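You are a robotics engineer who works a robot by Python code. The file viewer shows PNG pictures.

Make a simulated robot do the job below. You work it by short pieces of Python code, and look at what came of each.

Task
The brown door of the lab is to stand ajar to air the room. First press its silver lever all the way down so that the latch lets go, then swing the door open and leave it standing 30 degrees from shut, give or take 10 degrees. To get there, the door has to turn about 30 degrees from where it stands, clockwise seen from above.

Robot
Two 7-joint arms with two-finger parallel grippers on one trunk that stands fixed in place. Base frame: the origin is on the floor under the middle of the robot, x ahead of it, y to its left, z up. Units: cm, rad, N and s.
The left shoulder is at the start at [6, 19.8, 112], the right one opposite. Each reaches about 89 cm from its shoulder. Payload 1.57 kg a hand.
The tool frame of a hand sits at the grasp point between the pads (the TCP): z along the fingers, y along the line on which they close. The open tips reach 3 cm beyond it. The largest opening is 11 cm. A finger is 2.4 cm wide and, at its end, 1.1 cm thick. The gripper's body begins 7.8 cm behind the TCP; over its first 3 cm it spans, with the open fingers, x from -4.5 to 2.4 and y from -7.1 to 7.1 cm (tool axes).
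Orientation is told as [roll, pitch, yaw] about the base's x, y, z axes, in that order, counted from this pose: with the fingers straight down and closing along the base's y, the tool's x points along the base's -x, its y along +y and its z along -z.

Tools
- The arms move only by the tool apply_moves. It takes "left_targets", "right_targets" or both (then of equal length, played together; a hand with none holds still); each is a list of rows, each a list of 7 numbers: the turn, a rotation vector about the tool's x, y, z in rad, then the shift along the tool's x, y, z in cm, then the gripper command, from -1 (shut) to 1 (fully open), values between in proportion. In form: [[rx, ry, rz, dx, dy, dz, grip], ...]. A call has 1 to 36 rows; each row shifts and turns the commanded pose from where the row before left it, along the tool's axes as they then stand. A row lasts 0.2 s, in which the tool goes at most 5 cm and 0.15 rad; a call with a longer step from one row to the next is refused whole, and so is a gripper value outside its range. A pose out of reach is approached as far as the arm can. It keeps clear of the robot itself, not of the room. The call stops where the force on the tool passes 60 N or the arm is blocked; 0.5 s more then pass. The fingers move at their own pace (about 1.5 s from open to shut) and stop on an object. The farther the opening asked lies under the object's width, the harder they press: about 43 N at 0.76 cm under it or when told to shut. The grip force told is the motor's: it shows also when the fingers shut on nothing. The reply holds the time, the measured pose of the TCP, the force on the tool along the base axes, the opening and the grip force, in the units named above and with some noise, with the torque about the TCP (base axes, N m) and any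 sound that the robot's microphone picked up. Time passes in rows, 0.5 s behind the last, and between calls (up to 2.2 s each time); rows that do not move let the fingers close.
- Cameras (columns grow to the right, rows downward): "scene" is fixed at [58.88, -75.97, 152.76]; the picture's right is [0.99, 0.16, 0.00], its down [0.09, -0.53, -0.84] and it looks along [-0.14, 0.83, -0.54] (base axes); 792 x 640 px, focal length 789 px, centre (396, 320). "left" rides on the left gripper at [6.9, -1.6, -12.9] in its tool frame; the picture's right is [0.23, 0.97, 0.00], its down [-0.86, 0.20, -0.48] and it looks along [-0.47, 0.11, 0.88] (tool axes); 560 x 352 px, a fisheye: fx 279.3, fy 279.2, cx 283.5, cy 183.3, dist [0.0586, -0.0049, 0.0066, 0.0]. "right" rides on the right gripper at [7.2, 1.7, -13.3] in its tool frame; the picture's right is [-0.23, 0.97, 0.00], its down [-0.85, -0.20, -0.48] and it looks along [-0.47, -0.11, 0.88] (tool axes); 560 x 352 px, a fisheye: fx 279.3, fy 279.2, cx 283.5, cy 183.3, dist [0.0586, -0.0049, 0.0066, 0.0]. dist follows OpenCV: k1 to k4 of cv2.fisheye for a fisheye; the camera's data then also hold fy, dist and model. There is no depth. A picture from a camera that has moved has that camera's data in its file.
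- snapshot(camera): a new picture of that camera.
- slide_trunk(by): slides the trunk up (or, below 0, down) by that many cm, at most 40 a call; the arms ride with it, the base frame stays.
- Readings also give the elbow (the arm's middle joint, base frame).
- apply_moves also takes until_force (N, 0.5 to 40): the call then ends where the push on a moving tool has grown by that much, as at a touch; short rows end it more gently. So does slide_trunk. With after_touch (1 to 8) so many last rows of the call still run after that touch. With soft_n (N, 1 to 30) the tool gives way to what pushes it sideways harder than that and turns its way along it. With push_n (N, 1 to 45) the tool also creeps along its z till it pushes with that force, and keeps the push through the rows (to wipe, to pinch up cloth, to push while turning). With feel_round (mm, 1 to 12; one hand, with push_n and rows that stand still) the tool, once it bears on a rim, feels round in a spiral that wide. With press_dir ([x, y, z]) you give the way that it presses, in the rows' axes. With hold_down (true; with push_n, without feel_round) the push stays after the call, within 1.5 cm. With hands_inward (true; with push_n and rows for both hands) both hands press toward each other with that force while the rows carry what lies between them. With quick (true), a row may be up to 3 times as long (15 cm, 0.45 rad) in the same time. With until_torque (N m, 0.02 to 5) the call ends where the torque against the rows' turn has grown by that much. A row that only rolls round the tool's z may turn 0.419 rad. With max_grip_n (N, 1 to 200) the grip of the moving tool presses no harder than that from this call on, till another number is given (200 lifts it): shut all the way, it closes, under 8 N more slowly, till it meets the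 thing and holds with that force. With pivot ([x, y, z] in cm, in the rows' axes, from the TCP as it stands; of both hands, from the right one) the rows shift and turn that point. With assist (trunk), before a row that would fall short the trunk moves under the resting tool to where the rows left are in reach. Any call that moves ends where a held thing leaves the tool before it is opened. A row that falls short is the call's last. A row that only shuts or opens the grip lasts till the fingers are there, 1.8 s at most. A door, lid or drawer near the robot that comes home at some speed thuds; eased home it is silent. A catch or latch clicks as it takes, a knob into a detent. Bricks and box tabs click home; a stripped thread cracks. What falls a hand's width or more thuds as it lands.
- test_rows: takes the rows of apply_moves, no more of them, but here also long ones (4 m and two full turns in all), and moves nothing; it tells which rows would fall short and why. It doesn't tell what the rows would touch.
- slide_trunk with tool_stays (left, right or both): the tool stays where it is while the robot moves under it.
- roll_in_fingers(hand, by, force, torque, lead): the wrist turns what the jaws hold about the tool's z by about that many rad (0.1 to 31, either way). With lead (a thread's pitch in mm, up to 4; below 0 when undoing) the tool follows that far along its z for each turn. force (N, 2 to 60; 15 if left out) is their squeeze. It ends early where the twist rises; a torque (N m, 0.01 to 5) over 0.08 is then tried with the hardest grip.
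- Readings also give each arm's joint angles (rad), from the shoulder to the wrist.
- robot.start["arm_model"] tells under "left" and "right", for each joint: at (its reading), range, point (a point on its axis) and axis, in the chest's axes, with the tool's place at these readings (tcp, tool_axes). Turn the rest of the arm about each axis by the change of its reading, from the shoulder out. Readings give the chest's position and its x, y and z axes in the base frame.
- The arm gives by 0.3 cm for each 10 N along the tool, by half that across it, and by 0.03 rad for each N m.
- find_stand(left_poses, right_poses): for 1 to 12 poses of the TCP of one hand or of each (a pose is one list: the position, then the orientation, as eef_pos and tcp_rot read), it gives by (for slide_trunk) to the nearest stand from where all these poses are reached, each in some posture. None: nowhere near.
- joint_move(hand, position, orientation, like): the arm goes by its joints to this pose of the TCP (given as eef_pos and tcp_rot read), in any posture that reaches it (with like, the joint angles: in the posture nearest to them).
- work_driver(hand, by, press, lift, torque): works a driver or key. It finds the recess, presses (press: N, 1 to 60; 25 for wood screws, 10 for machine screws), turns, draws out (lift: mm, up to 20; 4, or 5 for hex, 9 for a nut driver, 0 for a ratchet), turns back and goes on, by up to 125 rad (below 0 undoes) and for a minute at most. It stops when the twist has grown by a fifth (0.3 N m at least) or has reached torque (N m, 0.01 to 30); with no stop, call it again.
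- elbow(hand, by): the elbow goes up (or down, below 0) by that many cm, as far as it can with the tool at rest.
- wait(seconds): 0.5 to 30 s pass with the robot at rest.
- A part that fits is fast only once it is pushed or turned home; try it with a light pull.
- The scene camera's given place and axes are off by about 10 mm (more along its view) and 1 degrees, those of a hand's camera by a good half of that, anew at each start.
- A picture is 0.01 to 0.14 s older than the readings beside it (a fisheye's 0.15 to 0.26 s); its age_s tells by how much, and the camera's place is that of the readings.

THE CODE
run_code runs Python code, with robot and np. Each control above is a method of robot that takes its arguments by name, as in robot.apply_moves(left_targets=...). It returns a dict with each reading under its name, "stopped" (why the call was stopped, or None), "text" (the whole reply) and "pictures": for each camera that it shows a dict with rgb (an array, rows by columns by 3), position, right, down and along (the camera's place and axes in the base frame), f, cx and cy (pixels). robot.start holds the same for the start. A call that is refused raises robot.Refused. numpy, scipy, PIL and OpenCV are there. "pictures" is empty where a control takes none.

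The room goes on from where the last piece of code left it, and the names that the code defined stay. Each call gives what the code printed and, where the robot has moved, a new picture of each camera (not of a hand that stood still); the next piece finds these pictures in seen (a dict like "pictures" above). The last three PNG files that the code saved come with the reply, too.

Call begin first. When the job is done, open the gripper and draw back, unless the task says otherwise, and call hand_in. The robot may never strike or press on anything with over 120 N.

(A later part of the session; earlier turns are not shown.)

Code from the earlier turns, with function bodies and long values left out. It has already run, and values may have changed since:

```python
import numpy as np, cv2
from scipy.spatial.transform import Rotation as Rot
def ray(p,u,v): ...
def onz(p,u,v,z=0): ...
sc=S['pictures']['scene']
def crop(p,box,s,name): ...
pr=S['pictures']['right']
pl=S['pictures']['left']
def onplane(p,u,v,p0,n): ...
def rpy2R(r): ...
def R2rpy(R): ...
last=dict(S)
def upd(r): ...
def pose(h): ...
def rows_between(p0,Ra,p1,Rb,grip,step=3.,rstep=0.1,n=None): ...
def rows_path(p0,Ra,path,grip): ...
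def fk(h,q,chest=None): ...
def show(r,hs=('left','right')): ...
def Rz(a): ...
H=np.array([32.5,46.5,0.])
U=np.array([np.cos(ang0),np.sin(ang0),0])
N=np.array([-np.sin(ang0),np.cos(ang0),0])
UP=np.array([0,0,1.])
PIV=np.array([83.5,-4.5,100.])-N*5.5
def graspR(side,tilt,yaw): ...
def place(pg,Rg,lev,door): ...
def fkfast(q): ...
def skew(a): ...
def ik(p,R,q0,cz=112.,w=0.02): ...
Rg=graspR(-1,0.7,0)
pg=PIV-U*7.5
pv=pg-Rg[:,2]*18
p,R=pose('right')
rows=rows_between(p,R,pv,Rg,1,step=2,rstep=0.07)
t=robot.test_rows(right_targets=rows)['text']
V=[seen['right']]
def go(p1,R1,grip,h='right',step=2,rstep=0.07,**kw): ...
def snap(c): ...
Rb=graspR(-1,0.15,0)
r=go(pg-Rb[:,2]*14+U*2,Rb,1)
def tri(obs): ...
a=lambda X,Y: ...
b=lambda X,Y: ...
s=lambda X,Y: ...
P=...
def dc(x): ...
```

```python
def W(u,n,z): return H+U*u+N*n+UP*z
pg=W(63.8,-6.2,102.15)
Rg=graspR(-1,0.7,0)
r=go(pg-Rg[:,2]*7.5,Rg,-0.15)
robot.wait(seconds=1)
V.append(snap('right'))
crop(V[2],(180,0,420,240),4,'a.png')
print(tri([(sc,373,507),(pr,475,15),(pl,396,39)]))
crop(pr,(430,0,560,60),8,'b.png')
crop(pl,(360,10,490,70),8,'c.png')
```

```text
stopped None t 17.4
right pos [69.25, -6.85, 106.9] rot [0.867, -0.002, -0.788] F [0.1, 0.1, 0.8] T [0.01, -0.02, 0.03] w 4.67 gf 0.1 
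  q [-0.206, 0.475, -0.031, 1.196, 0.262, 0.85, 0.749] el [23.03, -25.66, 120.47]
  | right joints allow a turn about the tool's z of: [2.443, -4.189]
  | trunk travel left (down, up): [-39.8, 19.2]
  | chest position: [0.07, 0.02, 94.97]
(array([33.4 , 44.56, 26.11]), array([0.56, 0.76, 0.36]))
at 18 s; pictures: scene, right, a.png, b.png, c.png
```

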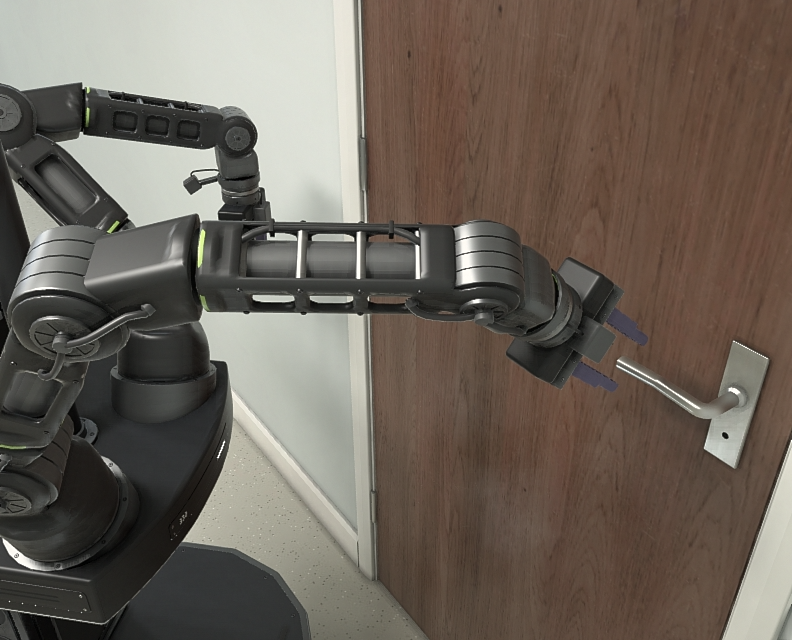

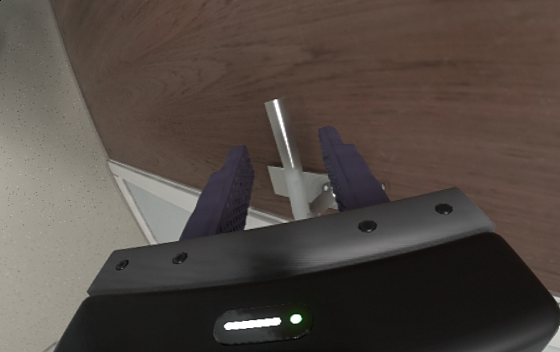

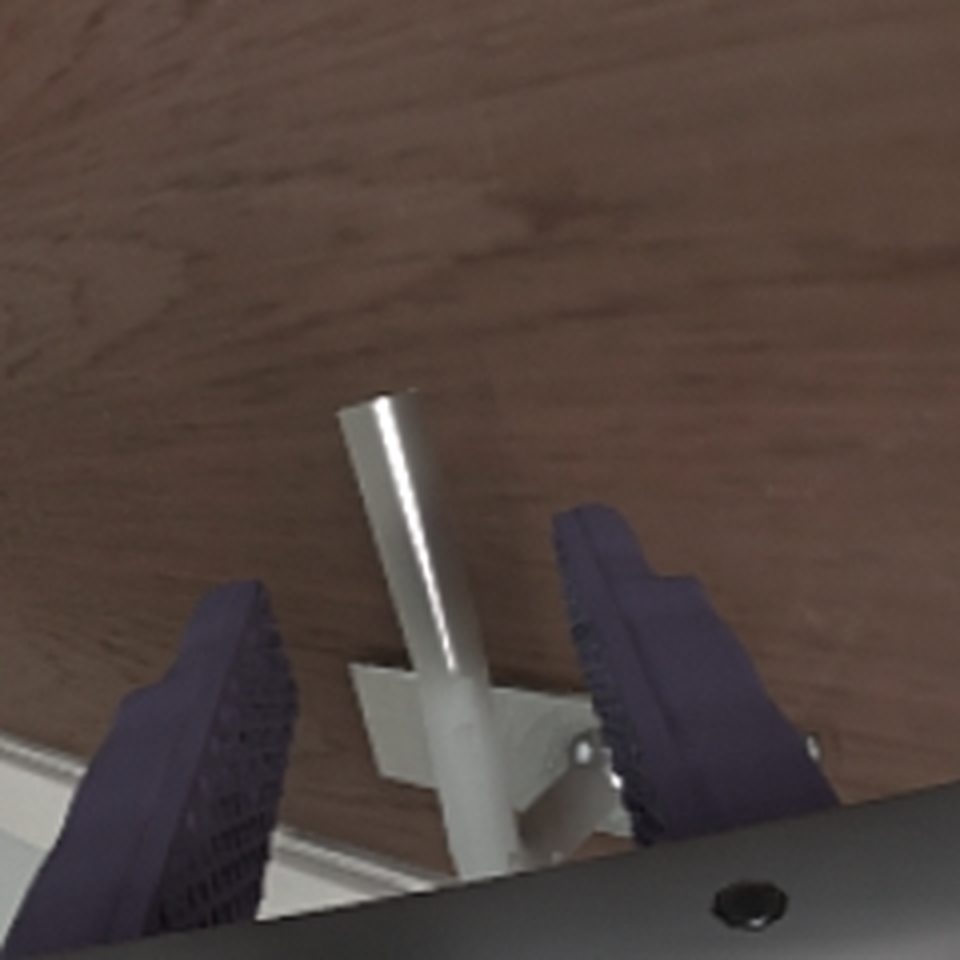

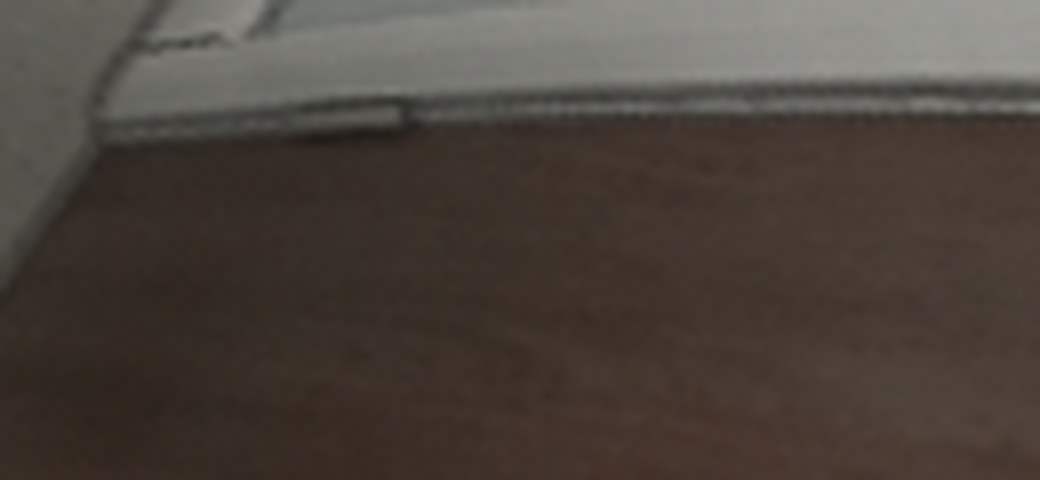

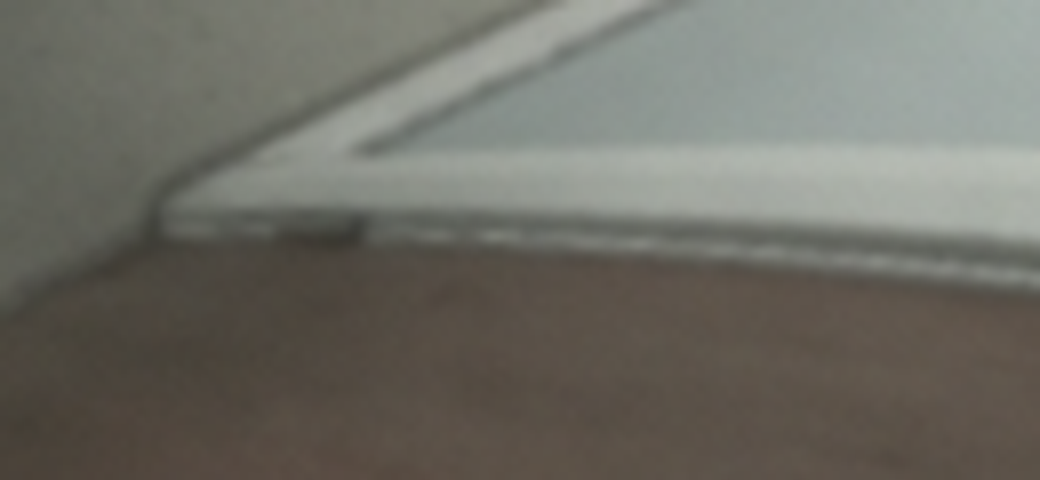

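```python
def proj(p,X):
    d=np.array(X)-p['position'];c=np.array([d@p['right'],d@p['down'],d@p['along']])
    if p.get('dist') is not None:
        r=np.hypot(c[0],c[1]);th=np.arctan2(r,c[2]);k=p['dist'];td=th*(1+k[0]*th**2+k[1]*th**4+k[2]*th**6+k[3]*th**8)
        return np.array([p['cx']+p['f']*td*c[0]/r,p['cy']+p['fy']*td*c[1]/r])
    return np.array([p['cx']+p['f']*c[0]/c[2],p['cy']+p['f']*c[1]/c[2]])
c=lambda X,Y:(V[2],180+X/4-.5,Y/4-.5)
p,R=pose('right')
for y in (-2.335,2.335):
    for x in (1.2,-1.2): print(x,y,(proj(V[2],p+R@[x,y,3])+.5-[180,0])*4)
for k,o in {'tip':c(380,400),'kink':c(450,675),'bh':c(351,663),'bf':c(381,774)}.items():
    x,e=tri(P[k]+[o]);x2,e2=tri(P[k][:2]+[o]);print(k,dc(x),e,dc(x2),e2,'tool',R.T@(x-p),R.T@(x2-p))
print(tri([(sc,373,491),(pr,480,13.7),(pl,405,38)]))
Hh=np.array([33.0,45.2,0])
PIV=W(72.3,-6.2,102.1)
def place(pg,Rg,lev,door):
    A=Rot.from_rotvec(-N*lev).as_matrix()
    p=PIV+A@(pg-PIV);R=A@Rg
    B=Rz(-door)
    return Hh+B@(p-Hh),B@R
seq=[(l,0) for l in (0,.2,.4,.6,.8)]+[(.8,.05),(.8,.1)]+[(l,.1) for l in (.6,.4,.2,0)]+[(0,d) for d in np.linspace(.15,.53,9)]
path=[place(pg,Rg,*x) for x in seq]
path.append((path[-1][0]-path[-1][1][:,2]*7,path[-1][1]))
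print(robot.test_rows(right_targets=rows_path(p,R,path,-0.15))['text'])
```

```text
1.2 -2.335 [259.05 605.02]
-1.2 -2.335 [299.84 734.05]
1.2 2.335 [548.49 541.45]
-1.2 2.335 [574.15 677.19]
tip [ 60.87  -5.66 101.67] [0.14 0.23 0.2  0.1 ] [ 60.77  -5.96 101.9 ] [0.08 0.13 0.09] tool [ 2.87 -0.06  8.01] [ 2.96 -0.07  7.63]
kink [ 66.46  -6.27 102.39] [0.08 0.22 0.17 0.09] [ 66.28  -6.59 102.62] [0.06 0.03 0.08] tool [-2.73  0.11  7.1 ] [-2.55  0.07  6.7 ]
bh [70.34 -0.61 92.99] [0.26 0.36 0.24 0.18] [69.87 -1.47 93.68] [0.08 0.11 0.1 ] tool [-6.57 -3.4  17.51] [-6.11 -3.43 16.4 ]
bf [74.44 -0.58 92.83] [0.31 0.34 0.23 0.15] [73.87 -1.43 93.49] [0.12 0.11 0.13] tool [-10.67  -3.5   17.65] [-10.1   -3.55  16.57]
(array([32.74, 46.46, 28.26]), array([1.13, 1.25, 0.29]))
every row is in reach
at 18 s; pictures: scene
```

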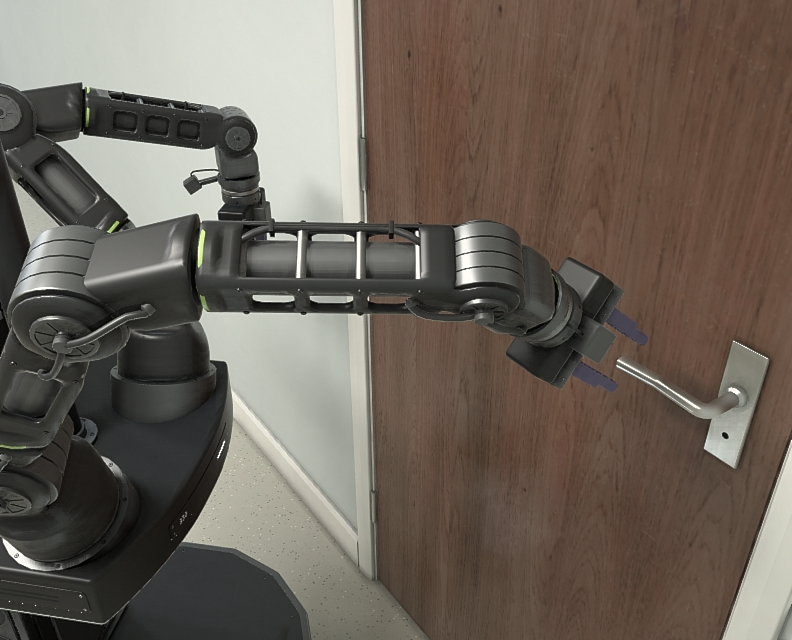

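```python
rows=[[0,0,0,0,-0.1/7,6.8/7,-0.25]]*7
r=upd(robot.apply_moves(right_targets=rows,until_force=5));show(r,['right'])
r=upd(robot.wait(seconds=1));show(r,['right'])
crop(dict(rgb=snap('scene')['rgb']),(560,290,792,490),4,'a.png')
```

```text
stopped None t 21.6
right pos [72.82, -3.15, 102.34] rot [0.867, 0.0, -0.787] F [-0.4, 0.8, -0.3] T [-0.01, 0.0, -0.02] w 4.16 gf 0.0 
  q [-0.223, 0.634, -0.026, 1.11, 0.262, 0.773, 0.756] el [26.91, -23.27, 117.88]
  | right joints allow a turn about the tool's z of: [2.443, -4.189]
  | trunk travel left (down, up): [-39.8, 19.2]
  | chest position: [0.08, 0.03, 94.97]
stopped None t 22.6
right pos [72.81, -3.17, 102.34] rot [0.867, -0.001, -0.79] F [-0.1, 0.2, 0.3] T [0.03, 0.0, -0.03] w 4.16 gf 0.1 
  q [-0.223, 0.634, -0.026, 1.112, 0.262, 0.773, 0.756] el [26.91, -23.27, 117.88]
  | trunk travel left (down, up): [-39.8, 19.2]
  | chest position: [0.09, 0.03, 94.97]
at 23 s; pictures: scene, right, a.png
```

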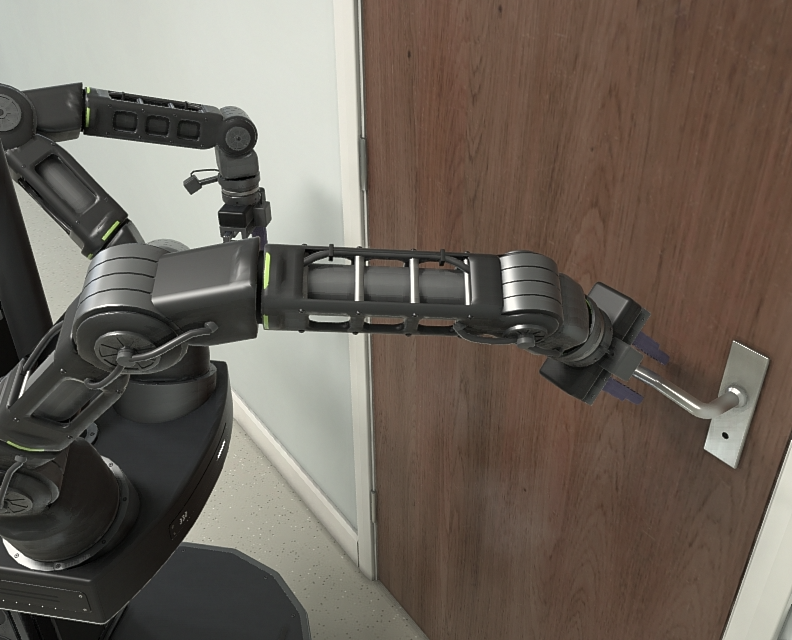

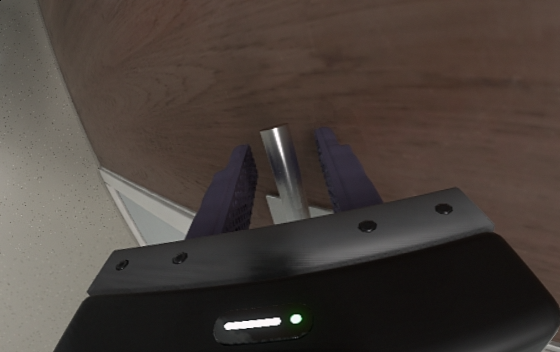

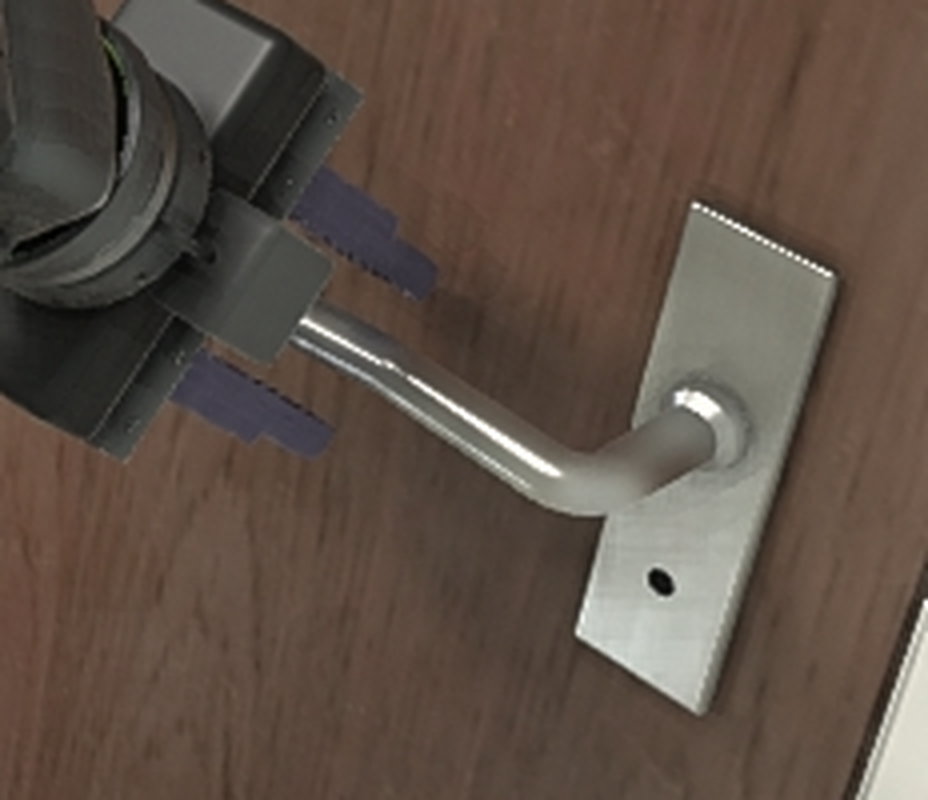

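```python
V.append(seen['right'])
p,R=pose('right')
x,e=tri([P['tip'][0],P['tip'][1],c(380,400),(V[3],273.5,127.5)]);print(R.T@(x-p),e)
r=upd(robot.apply_moves(right_targets=[[0,0,0,0,0,0.3,-0.25],[0,0,0,0,0,0,-1],[0,0,0,0,0,0,-1],[0,0,0,0,0,0,-1]]));show(r,['right'])
r=upd(robot.wait(seconds=1));show(r,['right'])
```

```text
[2.88 0.1  0.85] [0.08 0.17 0.05 0.11]
stopped None t 24.1
right pos [72.99, -3.11, 102.1] rot [0.862, -0.02, -0.773] F [0.0, -0.2, 0.6] T [-0.47, -0.32, 0.43] w 1.55 gf 43.2 
  q [-0.225, 0.644, -0.026, 1.096, 0.253, 0.782, 0.74] el [26.98, -22.95, 117.64]
  | right joints allow a turn about the tool's z of: [2.443, -4.189]
  | trunk travel left (down, up): [-39.8, 19.2]
  | chest position: [0.08, 0.03, 94.97]
stopped None t 25.1
right pos [72.99, -3.11, 102.1] rot [0.862, -0.02, -0.773] F [0.1, -0.9, 0.0] T [-0.52, -0.29, 0.49] w 1.55 gf 42.6 
  q [-0.225, 0.644, -0.026, 1.096, 0.253, 0.782, 0.74] el [26.98, -22.95, 117.64]
  | trunk travel left (down, up): [-39.8, 19.2]
  | chest position: [0.08, 0.03, 94.97]
at 25 s; pictures: scene, right
```

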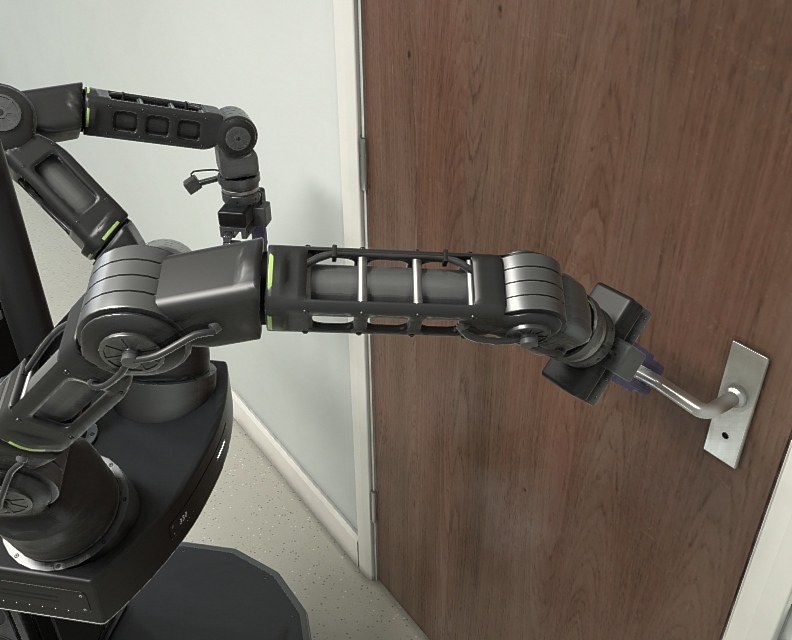

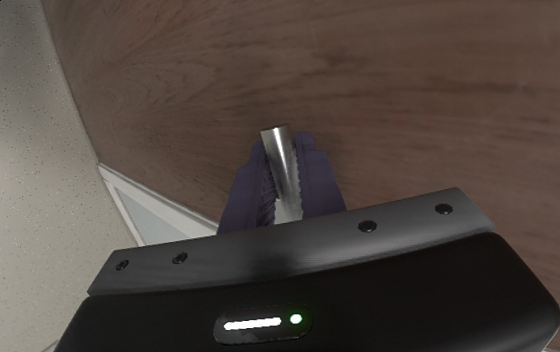

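```python
Z=[0,0,0,0,0,0,-1]
r=upd(robot.apply_moves(right_targets=[[0,0,-0.035,0,0,0,-1],Z,Z,Z]));show(r,['right'])
pG,RG=pose('right')
PIV=W(72.4,dc(pG)[1],102.0)
piv_t=RG.T@(PIV-pG);ax_t=RG.T@(-N)
print(dc(pG),piv_t,ax_t)
def st():
    p,R=pose('right');F=np.array(last['right_contact_force']);T=np.array(last['right_ft_torque'])
    rv=Rot.from_matrix(R@RG.T).as_rotvec()
    d=p-PIV;a=np.arctan2(-d[2],-d@U)
    M=(T+np.cross(d/100,F))@N
    print(f'lev(rot) {np.degrees(rv@-N):.1f} lev(pos) {np.degrees(a):.1f} r {np.hypot(d[2],d@U):.2f} dc {dc(p)} F(u,n,z) {np.array([F@U,F@N,F[2]])} T {np.array([T@U,T@N,T[2]])} M {M:.2f} w {last["right_width"]}',last['stopped'],[l for l in last['text'].split('\n') if 'sound' in l.lower() or 'hear' in l.lower()])
def press(da,n=3,**kw):
    rows=[[*map(float,ax_t*da/n),0,0,0,-1]]*n+[Z]*3
    r=upd(robot.apply_moves(right_targets=rows,pivot=[float(x) for x in piv_t],**kw));st();return r
st()
for i in range(3):
    r=press(0.1,until_force=15)
    if r['stopped']: break
print(r['text'])
```

```text
stopped None t 26.0
right pos [73.0, -3.1, 102.1] rot [0.864, -0.026, -0.764] F [-3.1, -0.3, -0.9] T [-0.09, 0.01, 0.03] w 1.54 gf 42.8 
  q [-0.22, 0.646, -0.021, 1.094, 0.257, 0.782, 0.726] el [26.98, -22.95, 117.64]
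  | right joints allow a turn about the tool's z of: [2.443, -4.189]
  | trunk travel left (down, up): [-39.8, 19.2]
  | chest position: [0.07, 0.03, 94.97]
[ 63.71  -6.43 102.1 ] [-8.68 -0.37  0.07] [ 0.02 -0.65 -0.76]
lev(rot) 0.0 lev(pos) -0.7 r 8.69 dc [ 63.71  -6.43 102.1 ] F(u,n,z) [-1.98 -2.4  -0.9 ] T [-0.07 -0.06  0.03] M -0.14 w 1.54 None []
lev(rot) 5.6 lev(pos) 4.6 r 8.65 dc [ 63.77  -6.41 101.31] F(u,n,z) [-0.85 -0.71  0.1 ] T [0.27 0.14 0.09] M 0.16 w 1.54 None []
lev(rot) 11.1 lev(pos) 10.3 r 8.70 dc [ 63.84  -6.38 100.45] F(u,n,z) [-3.68  0.57  0.7 ] T [0.04 0.16 0.01] M 0.28 w 1.54 None []
lev(rot) 17.0 lev(pos) 15.7 r 8.73 dc [64.   -6.48 99.64] F(u,n,z) [-3.96 -0.14  0.8 ] T [-0.17  0.14 -0.35] M 0.30 w 1.54 None []
time: 30.2
left_eef_pos: [11.89, 40.31, 86.98]
left_tcp_rot: [0.0, 0.003, 0.001]
left_contact_force: [1.2, 0.2, 1.1]
left_mean force: [0.07, 0.17, -0.26]
left_ft_torque: [0.01, 0.01, 0.01]
left_width: 11.03
left_grasp_force: 0.1
left_joint angles: [0.353, -0.908, -0.419, 2.517, -0.627, 1.302, -0.541]
left_elbow: [-15.18, 21.19, 117.55]
right_eef_pos: [73.17, -3.34, 99.64]
right_tcp_rot: [0.859, -0.322, -0.762]
right_contact_force: [-2.9, 2.7, 0.8]
right_mean force: [-2.6, 2.87, 0.23]
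right_ft_torque: [-0.02, 0.22, -0.35]
right_width: 1.54
right_grasp_force: 42.9
right_joint angles: [-0.312, 0.572, -0.093, 1.34, 0.101, 0.464, 0.653]
right_elbow: [24.97, -22.61, 119.54]
right joints allow a turn about the tool's z of: [2.793, -4.363]
trunk travel left (down, up): [-39.8, 19.2]
chest position: [0.0, 0.13, 94.96]
chest axes: [[1.0, 0.0001, -0.0006], [-0.0001, 1.0, -0.0007], [0.0006, 0.0007, 1.0]]
at 30 s; pictures: scene, right
```

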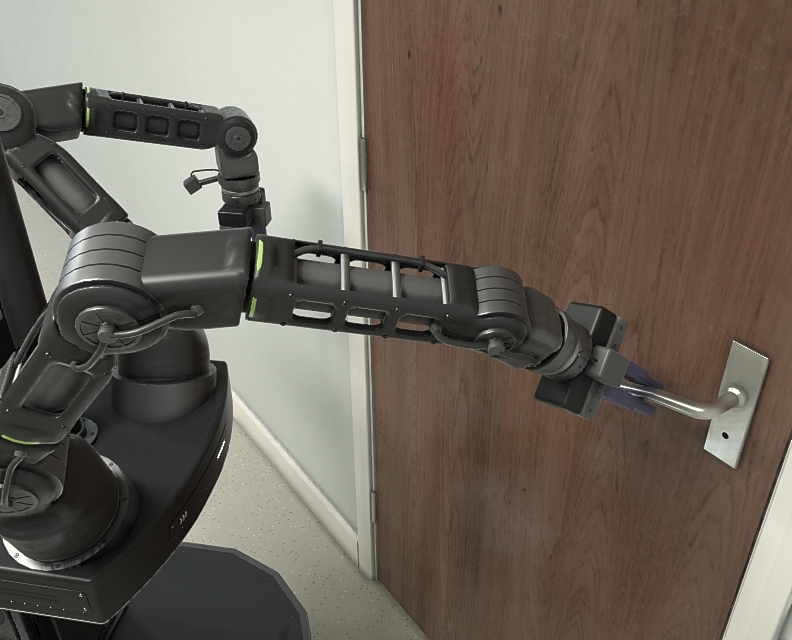

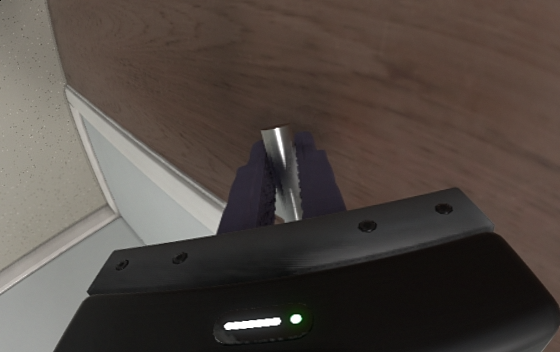

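```python
def st():
    p,R=pose('right');F=np.array(last.get('right_mean force',last['right_contact_force']));T=np.array(last['right_ft_torque'])
    rv=Rot.from_matrix(R@RG.T).as_rotvec()
    d=p-PIV;a=np.arctan2(-d[2],-d@U)
    M=(T+np.cross(d/100,F))@N
    extra=[l for l in last['text'].split('\n') if not l.startswith(('left','right','time','chest','trunk'))]
    print(f'lev(rot) {np.degrees(rv@-N):.1f} lev(pos) {np.degrees(a):.1f} r {np.hypot(d[2],d@U):.2f} dc {dc(p)} F(u,n,z) {np.array([F@U,F@N,F[2]])} T {np.array([T@U,T@N,T[2]])} M {M:.2f} w {last["right_width"]}',last['stopped'],extra)
    return M,F
def press(da,n=2,**kw):
    rows=[[*map(float,ax_t*da/n),0,0,0,-1]]*n+[Z]*4
    r=upd(robot.apply_moves(right_targets=rows,pivot=[float(x) for x in piv_t],**kw));return r
for i in range(12):
    r=press(0.05,until_force=12);M,F=st()
    if r['stopped'] or M>1.0 or np.linalg.norm(F)>20: break
```

```text
lev(rot) 20.1 lev(pos) 18.8 r 8.56 dc [64.3  -6.43 99.24] F(u,n,z) [-3.03 -0.06 -0.09] T [-0.03  0.17 -0.3 ] M 0.25 w 1.54 None []
lev(rot) 22.6 lev(pos) 21.8 r 8.65 dc [64.37 -6.36 98.78] F(u,n,z) [-2.51 -1.07  0.  ] T [-0.04  0.16 -0.34] M 0.24 w 1.54 None []
lev(rot) 25.7 lev(pos) 24.2 r 8.57 dc [64.59 -6.32 98.49] F(u,n,z) [-4.2  -1.81 -0.06] T [ 0.06  0.11 -0.38] M 0.26 w 1.54 None []
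lev(rot) 28.2 lev(pos) 27.0 r 8.72 dc [64.64 -6.31 98.04] F(u,n,z) [-3.27 -1.32 -0.37] T [0.25 0.22 0.26] M 0.32 w 1.54 None []
lev(rot) 31.5 lev(pos) 30.5 r 8.66 dc [64.94 -6.34 97.61] F(u,n,z) [-3.9 -2.  -0.1] T [0.26 0.26 0.25] M 0.43 w 1.54 None []
lev(rot) 34.1 lev(pos) 33.1 r 8.73 dc [65.09 -6.4  97.23] F(u,n,z) [-5.56 -1.88 -0.25] T [ 0.02  0.13 -0.32] M 0.38 w 1.54 None []
lev(rot) 37.0 lev(pos) 35.5 r 8.72 dc [65.3  -6.37 96.93] F(u,n,z) [-5.48 -2.11 -0.27] T [0.18 0.26 0.26] M 0.52 w 1.54 None []
lev(rot) 39.9 lev(pos) 38.9 r 8.80 dc [65.55 -6.43 96.47] F(u,n,z) [-4.02 -0.76 -0.19] T [0.26 0.26 0.14] M 0.47 w 1.54 None []
lev(rot) 41.8 lev(pos) 40.6 r 8.79 dc [65.73 -6.31 96.28] F(u,n,z) [-5.56 -1.73  0.01] T [0.27 0.86 0.24] M 1.18 w 1.54 None []
at 43 s; pictures: scene, right
```

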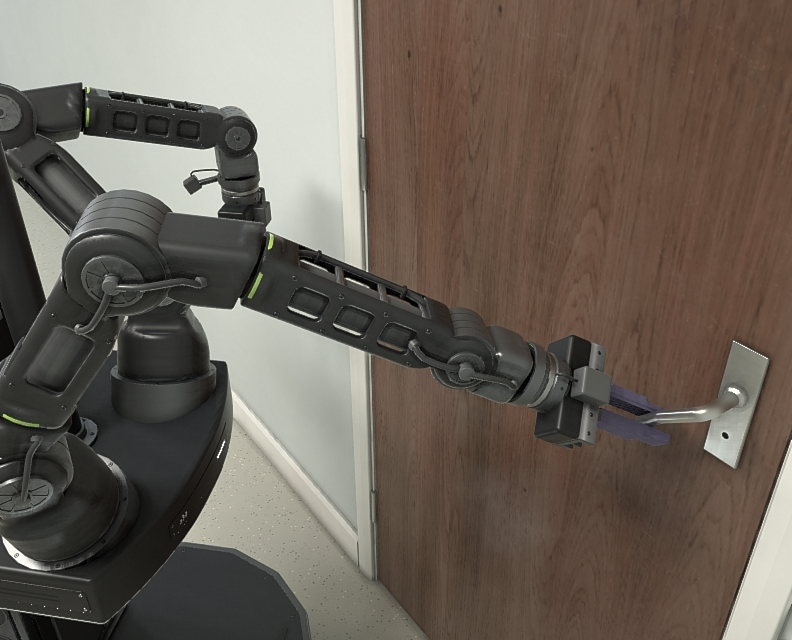

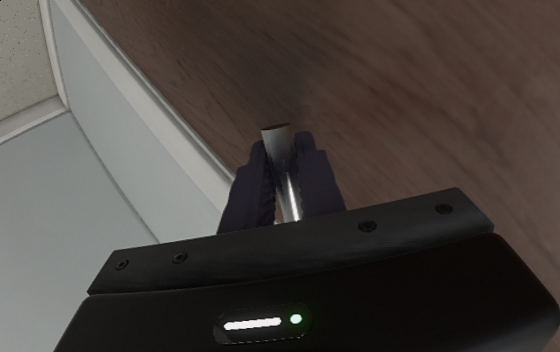

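```python
r=press(0.02,until_force=12);st()
```

```text
lev(rot) 42.7 lev(pos) 40.6 r 8.80 dc [65.73 -6.3  96.27] F(u,n,z) [-7.65 -1.99  0.98] T [ 0.55  0.57 -0.67] M 1.07 w 1.54 None []
at 44 s; pictures: scene
```

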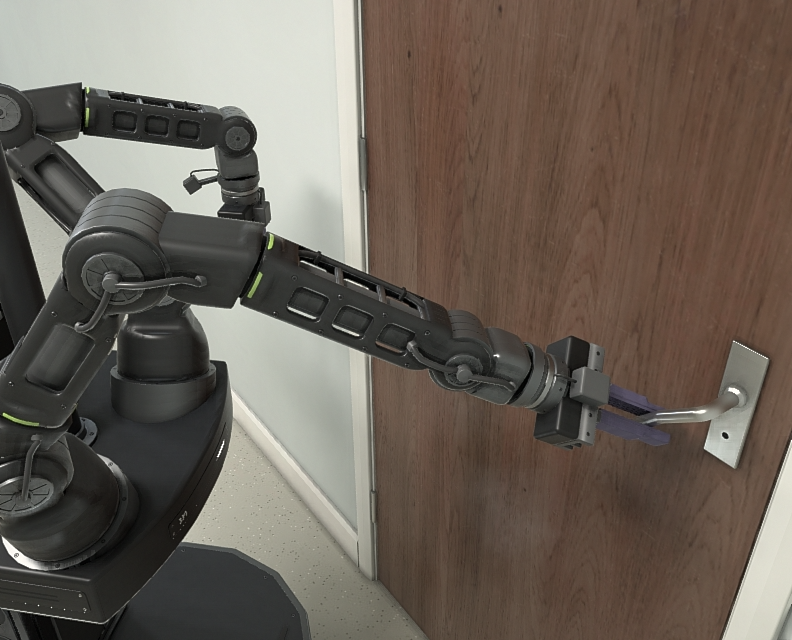

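```python
p,R=pose('right');aa=np.radians(40.6)
tg=np.sin(aa)*U-np.cos(aa)*UP
r=upd(robot.apply_moves(right_targets=[[0,0,0,*map(float,R.T@tg*0.15),-1]]+[Z]*4));M,F=st()
print('tangential force',F@tg)
```

```text
lev(rot) 42.6 lev(pos) 40.7 r 8.79 dc [65.73 -6.29 96.27] F(u,n,z) [-8.23 -2.29  2.37] T [0.42 1.02 0.22] M 1.65 w 1.54 None []
tangential force -7.15581527264626
at 45 s; pictures: scene
```

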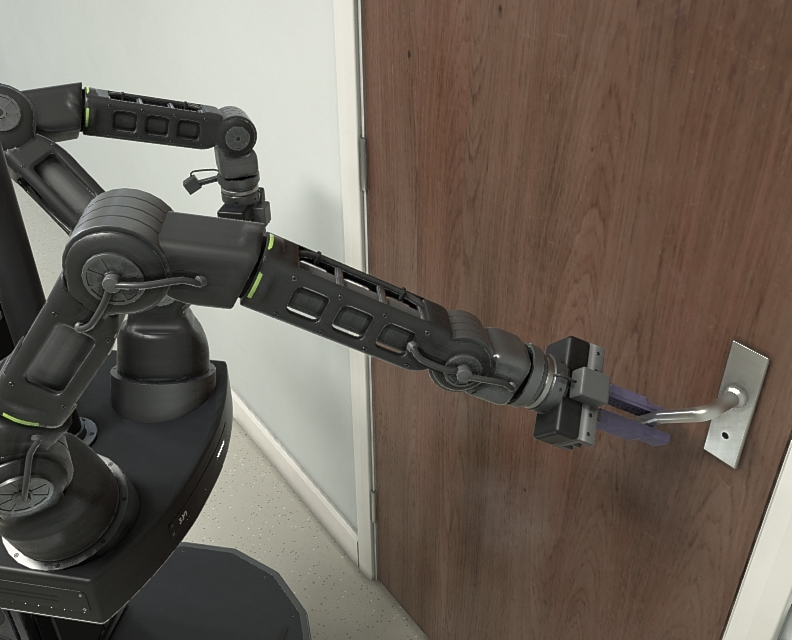

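```python
pD,RD=pose('right')
door_cmd=0.
def doorang(p,pref):
    a=p[:2]-Hh[:2];b=pref[:2]-Hh[:2]
    return -np.degrees(np.arctan2(b[0]*a[1]-b[1]*a[0],a@b))
def sd(pref):
    p,R=pose('right');da=doorang(p,pref);B=Rz(-np.radians(da));u=B@U;n=B@N
    F=np.array(last.get('right_mean force',last['right_contact_force']));T=np.array(last['right_ft_torque'])
    extra=[l for l in last['text'].split('\n') if not l.startswith(('left','right','time','chest','trunk'))]
    print(f'door {da:.2f} rad {np.linalg.norm(p[:2]-Hh[:2]):.2f} p {p} F(u,n,z) {np.array([F@u,F@n,F[2]])} T {np.array([T@u,T@n,T[2]])} w {last["right_width"]}',last['stopped'],extra,'\n   q',last['right_joint angles'],last['right_elbow'])
    return F
def swing(deg,n,pref,**kw):
    p,R=pose('right');hp=np.array([Hh[0],Hh[1],p[2]])
    rv=R.T@(-UP)*np.radians(deg)
    w=np.sin(np.pi*(np.arange(n)+.5)/n)**0.7;w/=w.sum()
    rows=[[*map(float,rv*k),0,0,0,-1] for k in w]+[Z]*4
    r=upd(robot.apply_moves(right_targets=rows,pivot=[float(x) for x in R.T@(hp-p)],**kw));return r,sd(pref)
r,F=swing(2,10,pD,until_force=18)
```

```text
door 1.67 rad 64.77 p [73.1  -5.66 96.29] F(u,n,z) [-8.76  1.46 -0.04] T [ 0.61  0.6  -0.7 ] w 1.55 None [] 
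   q [-0.717, 0.59, -0.583, 1.669, -0.077, -0.058, 0.703] [22.03, -17.27, 121.43]
at 48 s; pictures: scene, right
```

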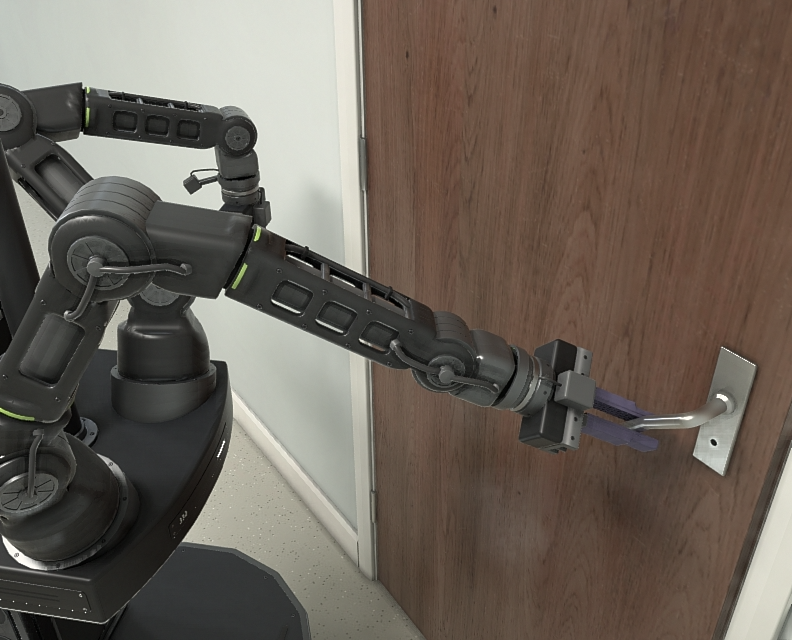

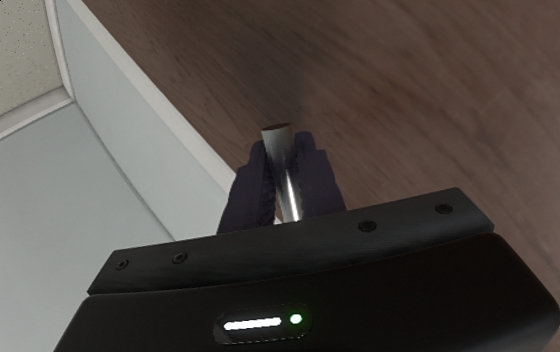

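```python
r,F=swing(3,10,pD,until_force=18)
if not r['stopped'] and np.linalg.norm(F)<20:
    r,F=swing(3,10,pD,until_force=18)
```

```text
door 4.71 rad 64.88 p [70.41 -7.81 96.39] F(u,n,z) [-9.05  1.68  0.05] T [0.5  0.98 0.01] w 1.55 None [] 
   q [-0.885, 0.543, -0.766, 1.808, -0.012, -0.106, 0.702] [19.53, -16.75, 122.77]
door 7.57 rad 64.82 p [67.69 -9.56 96.39] F(u,n,z) [-9.84  1.19  0.  ] T [ 0.61  0.64 -0.69] w 1.55 None [] 
   q [-1.047, 0.515, -0.934, 1.922, 0.054, -0.138, 0.686] [16.82, -16.03, 123.61]
at 54 s; pictures: scene, right
```

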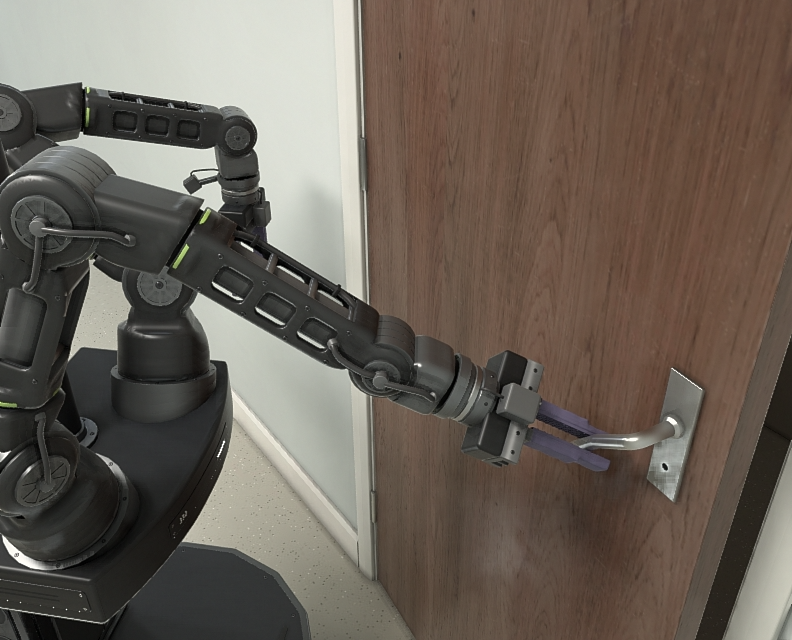

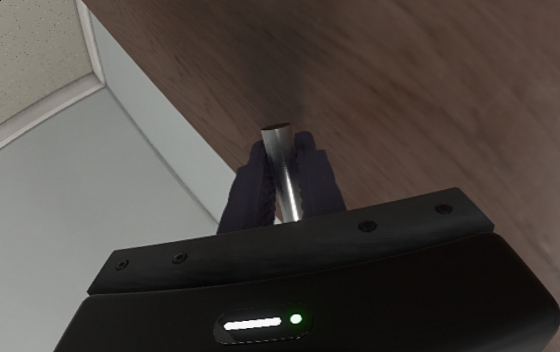

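```python
r=upd(robot.apply_moves(right_targets=[[0,0,0,*map(float,-RD.T@tg*0.15),-1]]+[Z]*2))
r=press(-0.37,n=8,until_force=18);F=sd(pD)
if not r['stopped']:
    r=press(-0.36,n=8,until_force=18);F=sd(pG)
p,R=pose('right')
da=doorang(p,pG);print(np.degrees(Rot.from_matrix((Rz(np.radians(da))@R)@RG.T).as_rotvec()@np.stack([U,N,UP],1)))
```

```text
door 7.94 rad 63.37 p [66.56 -8.55 98.83] F(u,n,z) [-4.46  1.24  0.17] T [-0.07  0.18 -0.55] w 1.54 None [] 
   q [-0.798, 0.351, -0.646, 1.784, 0.14, 0.213, 0.705] [16.92, -21.88, 124.18]
door 7.83 rad 62.95 p [ 66.17  -8.3  101.95] F(u,n,z) [-2.86  1.    0.14] T [ 0.27  0.29 -0.06] w 1.54 None [] 
   q [-0.508, 0.326, -0.389, 1.592, 0.374, 0.553, 0.686] [18.0, -24.7, 123.03]
[ 0.38 -2.17 -0.75]
at 60 s; pictures: scene, right
```

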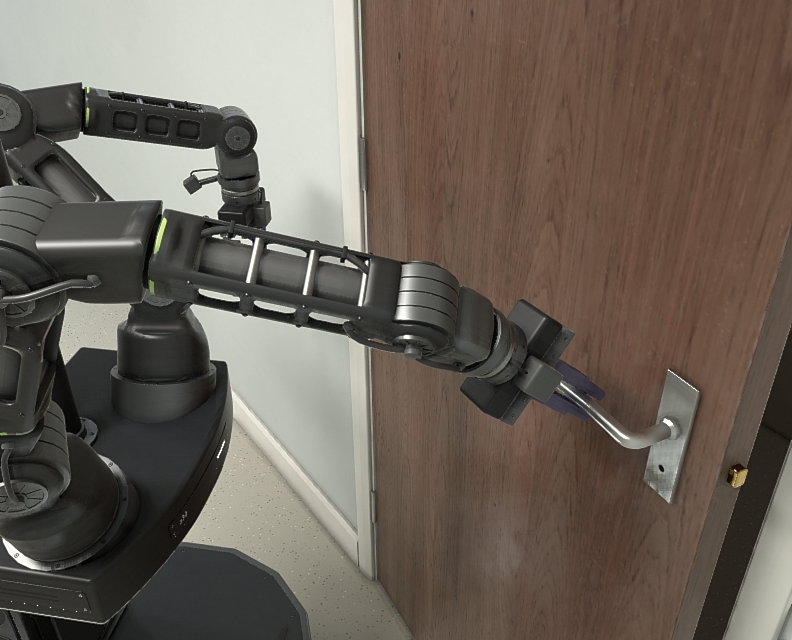

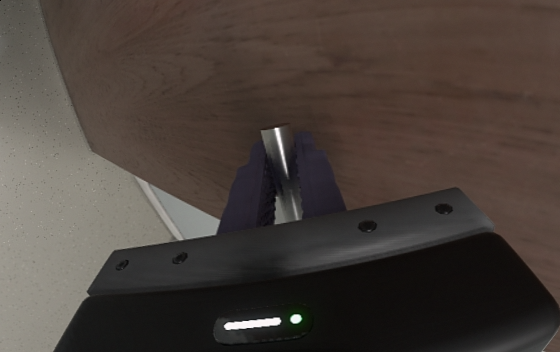

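```python
p,R=pose('right')
path=[(Hh+Rz(-a)@(p-Hh),Rz(-a)@R) for a in np.radians(np.linspace(2,22.3,11))]
for k in (3,6,9): path.append((path[10][0]-path[10][1][:,2]*k,path[10][1]))
t=robot.test_rows(right_targets=rows_path(p,R,path,-1))['text'];print(t)
for i in range(2):
    r,F=swing(5.5,16,pG,until_force=18)
    if r['stopped'] or np.linalg.norm(F)>18: break
```

```text
every row is in reach
door 13.12 rad 62.95 p [ 61.1  -11.13 101.91] F(u,n,z) [-3.07  0.54  0.18] T [ 0.29  0.21 -0.01] w 1.54 None [] 
   q [-0.628, 0.12, -0.475, 1.84, 0.164, 0.445, 0.89] [12.37, -27.78, 124.44]
door 18.55 rad 62.97 p [ 55.65 -13.56 102.05] F(u,n,z) [-1.26  0.93 -0.11] T [ 0.31  0.37 -0.13] w 1.54 None [] 
   q [-0.665, -0.105, -0.44, 2.053, -0.295, 0.415, 1.358] [6.66, -31.42, 123.52]
at 69 s; pictures: scene, right
```

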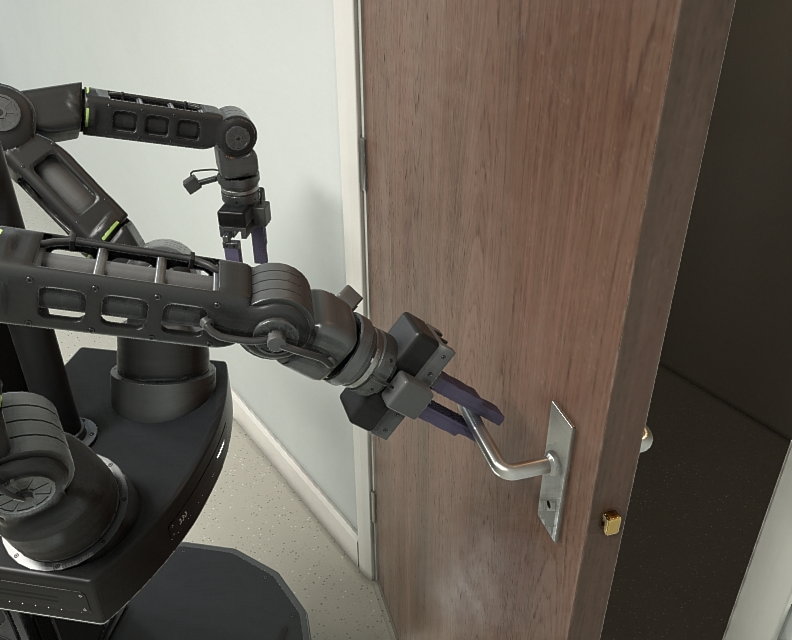

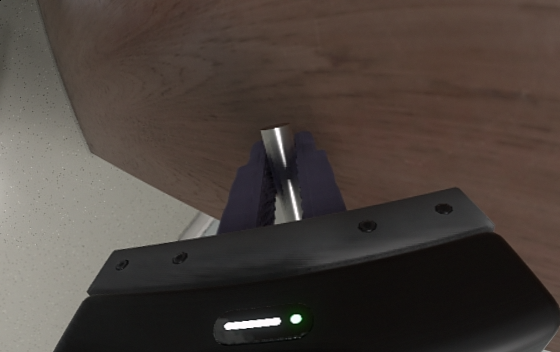

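```python
r,F=swing(5.8,16,pG,until_force=18)
if not r['stopped'] and np.linalg.norm(F)<18:
    rest=30-doorang(pose('right')[0],pG)
    r,F=swing(rest,20,pG,until_force=18)
r=upd(robot.wait(seconds=1.5));sd(pG)
```

```text
door 24.50 rad 63.02 p [ 49.45 -15.63 102.11] F(u,n,z) [-2.85  1.13  0.29] T [ 0.09  0.36 -0.39] w 1.54 None [] 
   q [-0.501, -0.325, -0.218, 2.255, -0.599, 0.463, 1.721] [0.52, -33.85, 122.47]
door 29.82 rad 63.01 p [ 43.74 -16.89 102.09] F(u,n,z) [-0.2   0.87 -0.28] T [ 0.08  0.34 -0.32] w 1.54 None [] 
   q [-0.424, -0.531, -0.075, 2.41, -0.702, 0.56, 1.92] [-5.27, -34.47, 119.91]
door 29.83 rad 63.01 p [ 43.73 -16.89 102.09] F(u,n,z) [-0.2   0.88 -0.11] T [ 0.02  0.38 -0.32] w 1.54 None [] 
   q [-0.426, -0.531, -0.075, 2.409, -0.7, 0.56, 1.92] [-5.27, -34.47, 119.91]
at 79 s; pictures: scene, right
```

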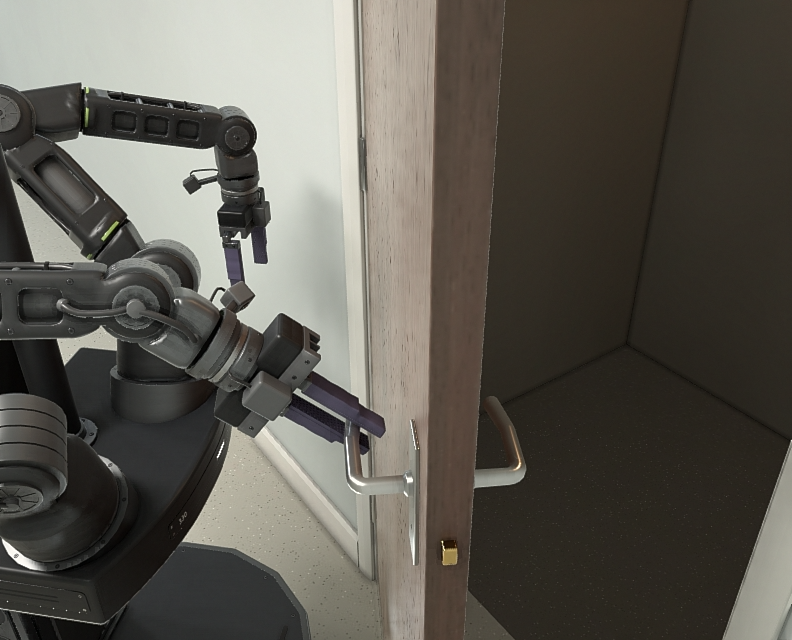

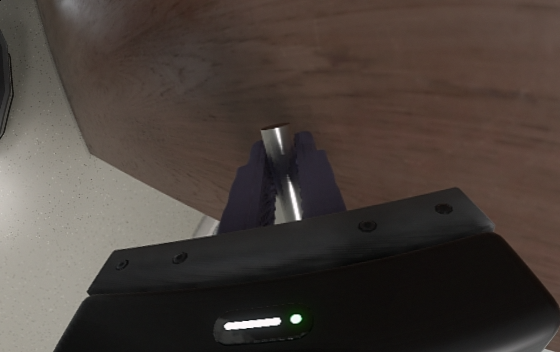

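```python
sc30=seen['scene']
g=-0.38
r=upd(robot.apply_moves(right_targets=[[0,0,0,0,0,0,-0.72]]*3+[[0,0,0,0,0,0,g]]*6));sd(pG)
rows=[[0,0,0,0,0,-0.8,g]]*10
t=robot.test_rows(right_targets=rows)['text'];print(t)
if 'every row' in t:
    r=upd(robot.apply_moves(right_targets=rows,until_force=5));show(r,['right'])
```

```text
door 30.16 rad 63.06 p [ 43.37 -17.   102.05] F(u,n,z) [-0.22  0.2  -0.42] T [ 0.01  0.02 -0.01] w 3.47 None [] 
   q [-0.429, -0.543, -0.072, 2.412, -0.696, 0.576, 1.908] [-5.29, -34.52, 119.58]
every row is in reach
stopped None t 85.8
right pos [37.39, -18.29, 107.07] rot [0.874, -0.069, -1.29] F [0.0, 0.2, 0.3] T [0.0, -0.03, -0.01] w 3.47 gf 0.0 
  q [-0.511, -0.757, -0.012, 2.372, -0.586, 0.855, 1.833] el [-10.3, -36.82, 115.26]
  | right joints allow a turn about the tool's z of: [2.094, -5.236]
  | trunk travel left (down, up): [-39.8, 19.2]
  | chest position: [0.02, 0.03, 94.89]
at 86 s; pictures: scene, right
```

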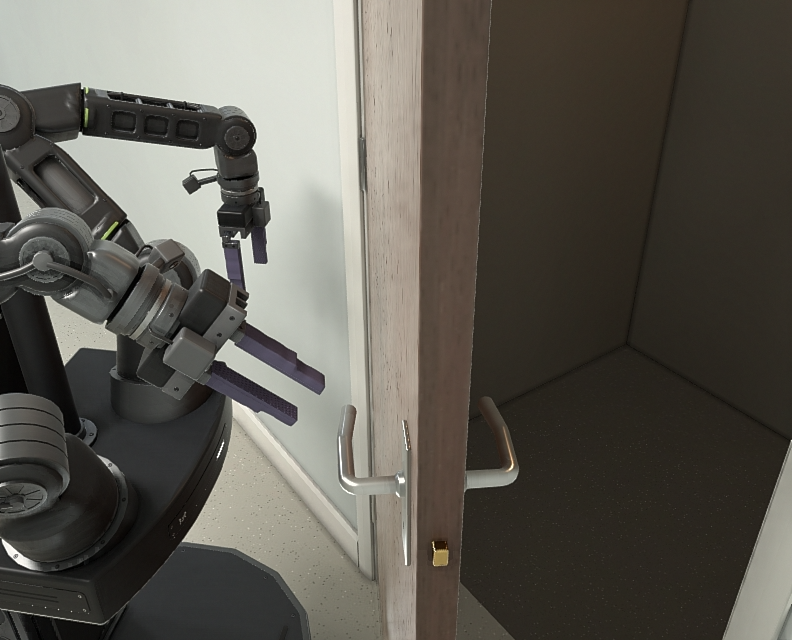

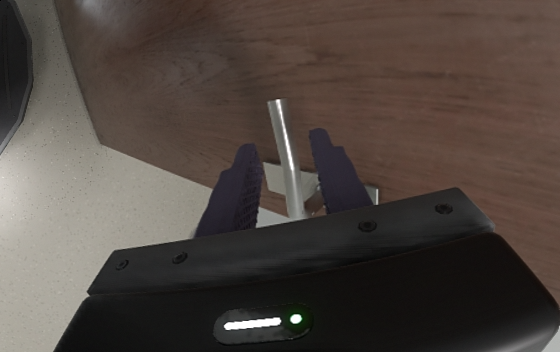

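```python
scA=seen['scene'];V.append(seen['right'])
p,R=pose('right')
r=go(p+np.array([-7,-10,5.]),R,g,step=1.2)
if r is not None:
    r=upd(robot.apply_moves(right_targets=[[0,0,0,0,0,0,1]]*3))
r=upd(robot.wait(seconds=10));show(r)
scB=snap('scene');V.append(snap('right'))
def edges(p,row):
    l=p['rgb'][row-3:row+4,380:520].astype(float).mean((0,2));d=np.abs(np.diff(l));i=np.argsort(-d)[:4];return sorted(i+380)
for row in (50,250,620): print(row,edges(sc30,row),edges(scA,row),edges(scB,row))
crop(scB,(320,380,540,600),4,'a.png')
crop(V[-1],(0,0,560,352),2,'b.png')
```

```text
stopped None t 88.5
right pos [30.5, -28.54, 112.17] rot [0.874, -0.069, -1.29] F [0.5, 0.3, -0.7] T [0.0, -0.04, -0.02] w 3.47 gf 0.1 
  q [-0.571, -1.026, -0.127, 2.204, -0.541, 1.216, 1.552] el [-14.47, -39.14, 108.43]
  | right joints allow a turn about the tool's z of: [2.269, -4.712]
  | trunk travel left (down, up): [-39.8, 19.2]
  | chest position: [-0.07, 0.01, 95.14]
stopped None t 100.5
left pos [11.8, 40.1, 87.11] rot [0.0, 0.001, 0.001] F [0.0, 0.9, 0.1] T [-0.01, 0.01, -0.01] w 11.03 gf 0.0 
  q [0.354, -0.906, -0.419, 2.52, -0.628, 1.299, -0.541] el [-15.2, 21.49, 117.34]
right pos [30.45, -28.53, 112.14] rot [0.878, -0.069, -1.29] F [-0.1, 0.5, 0.7] T [0.05, 0.01, -0.01] w 10.96 gf 0.0 
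  q [-0.569, -1.03, -0.126, 2.208, -0.541, 1.213, 1.55] el [-14.29, -39.19, 108.33]
  | trunk travel left (down, up): [-39.8, 19.2]
  | chest position: [-0.07, 0.01, 95.14]
50 [np.int64(406), np.int64(434), np.int64(500), np.int64(501)] [np.int64(392), np.int64(420), np.int64(487), np.int64(488)] [np.int64(392), np.int64(420), np.int64(487), np.int64(488)]
250 [np.int64(390), np.int64(430), np.int64(488), np.int64(489)] [np.int64(418), np.int64(419), np.int64(476), np.int64(477)] [np.int64(418), np.int64(419), np.int64(476), np.int64(477)]
620 [np.int64(407), np.int64(417), np.int64(423), np.int64(424)] [np.int64(386), np.int64(387), np.int64(414), np.int64(415)] [np.int64(386), np.int64(387), np.int64(414), np.int64(415)]
at 101 s; pictures: scene, right, a.png, b.png
```

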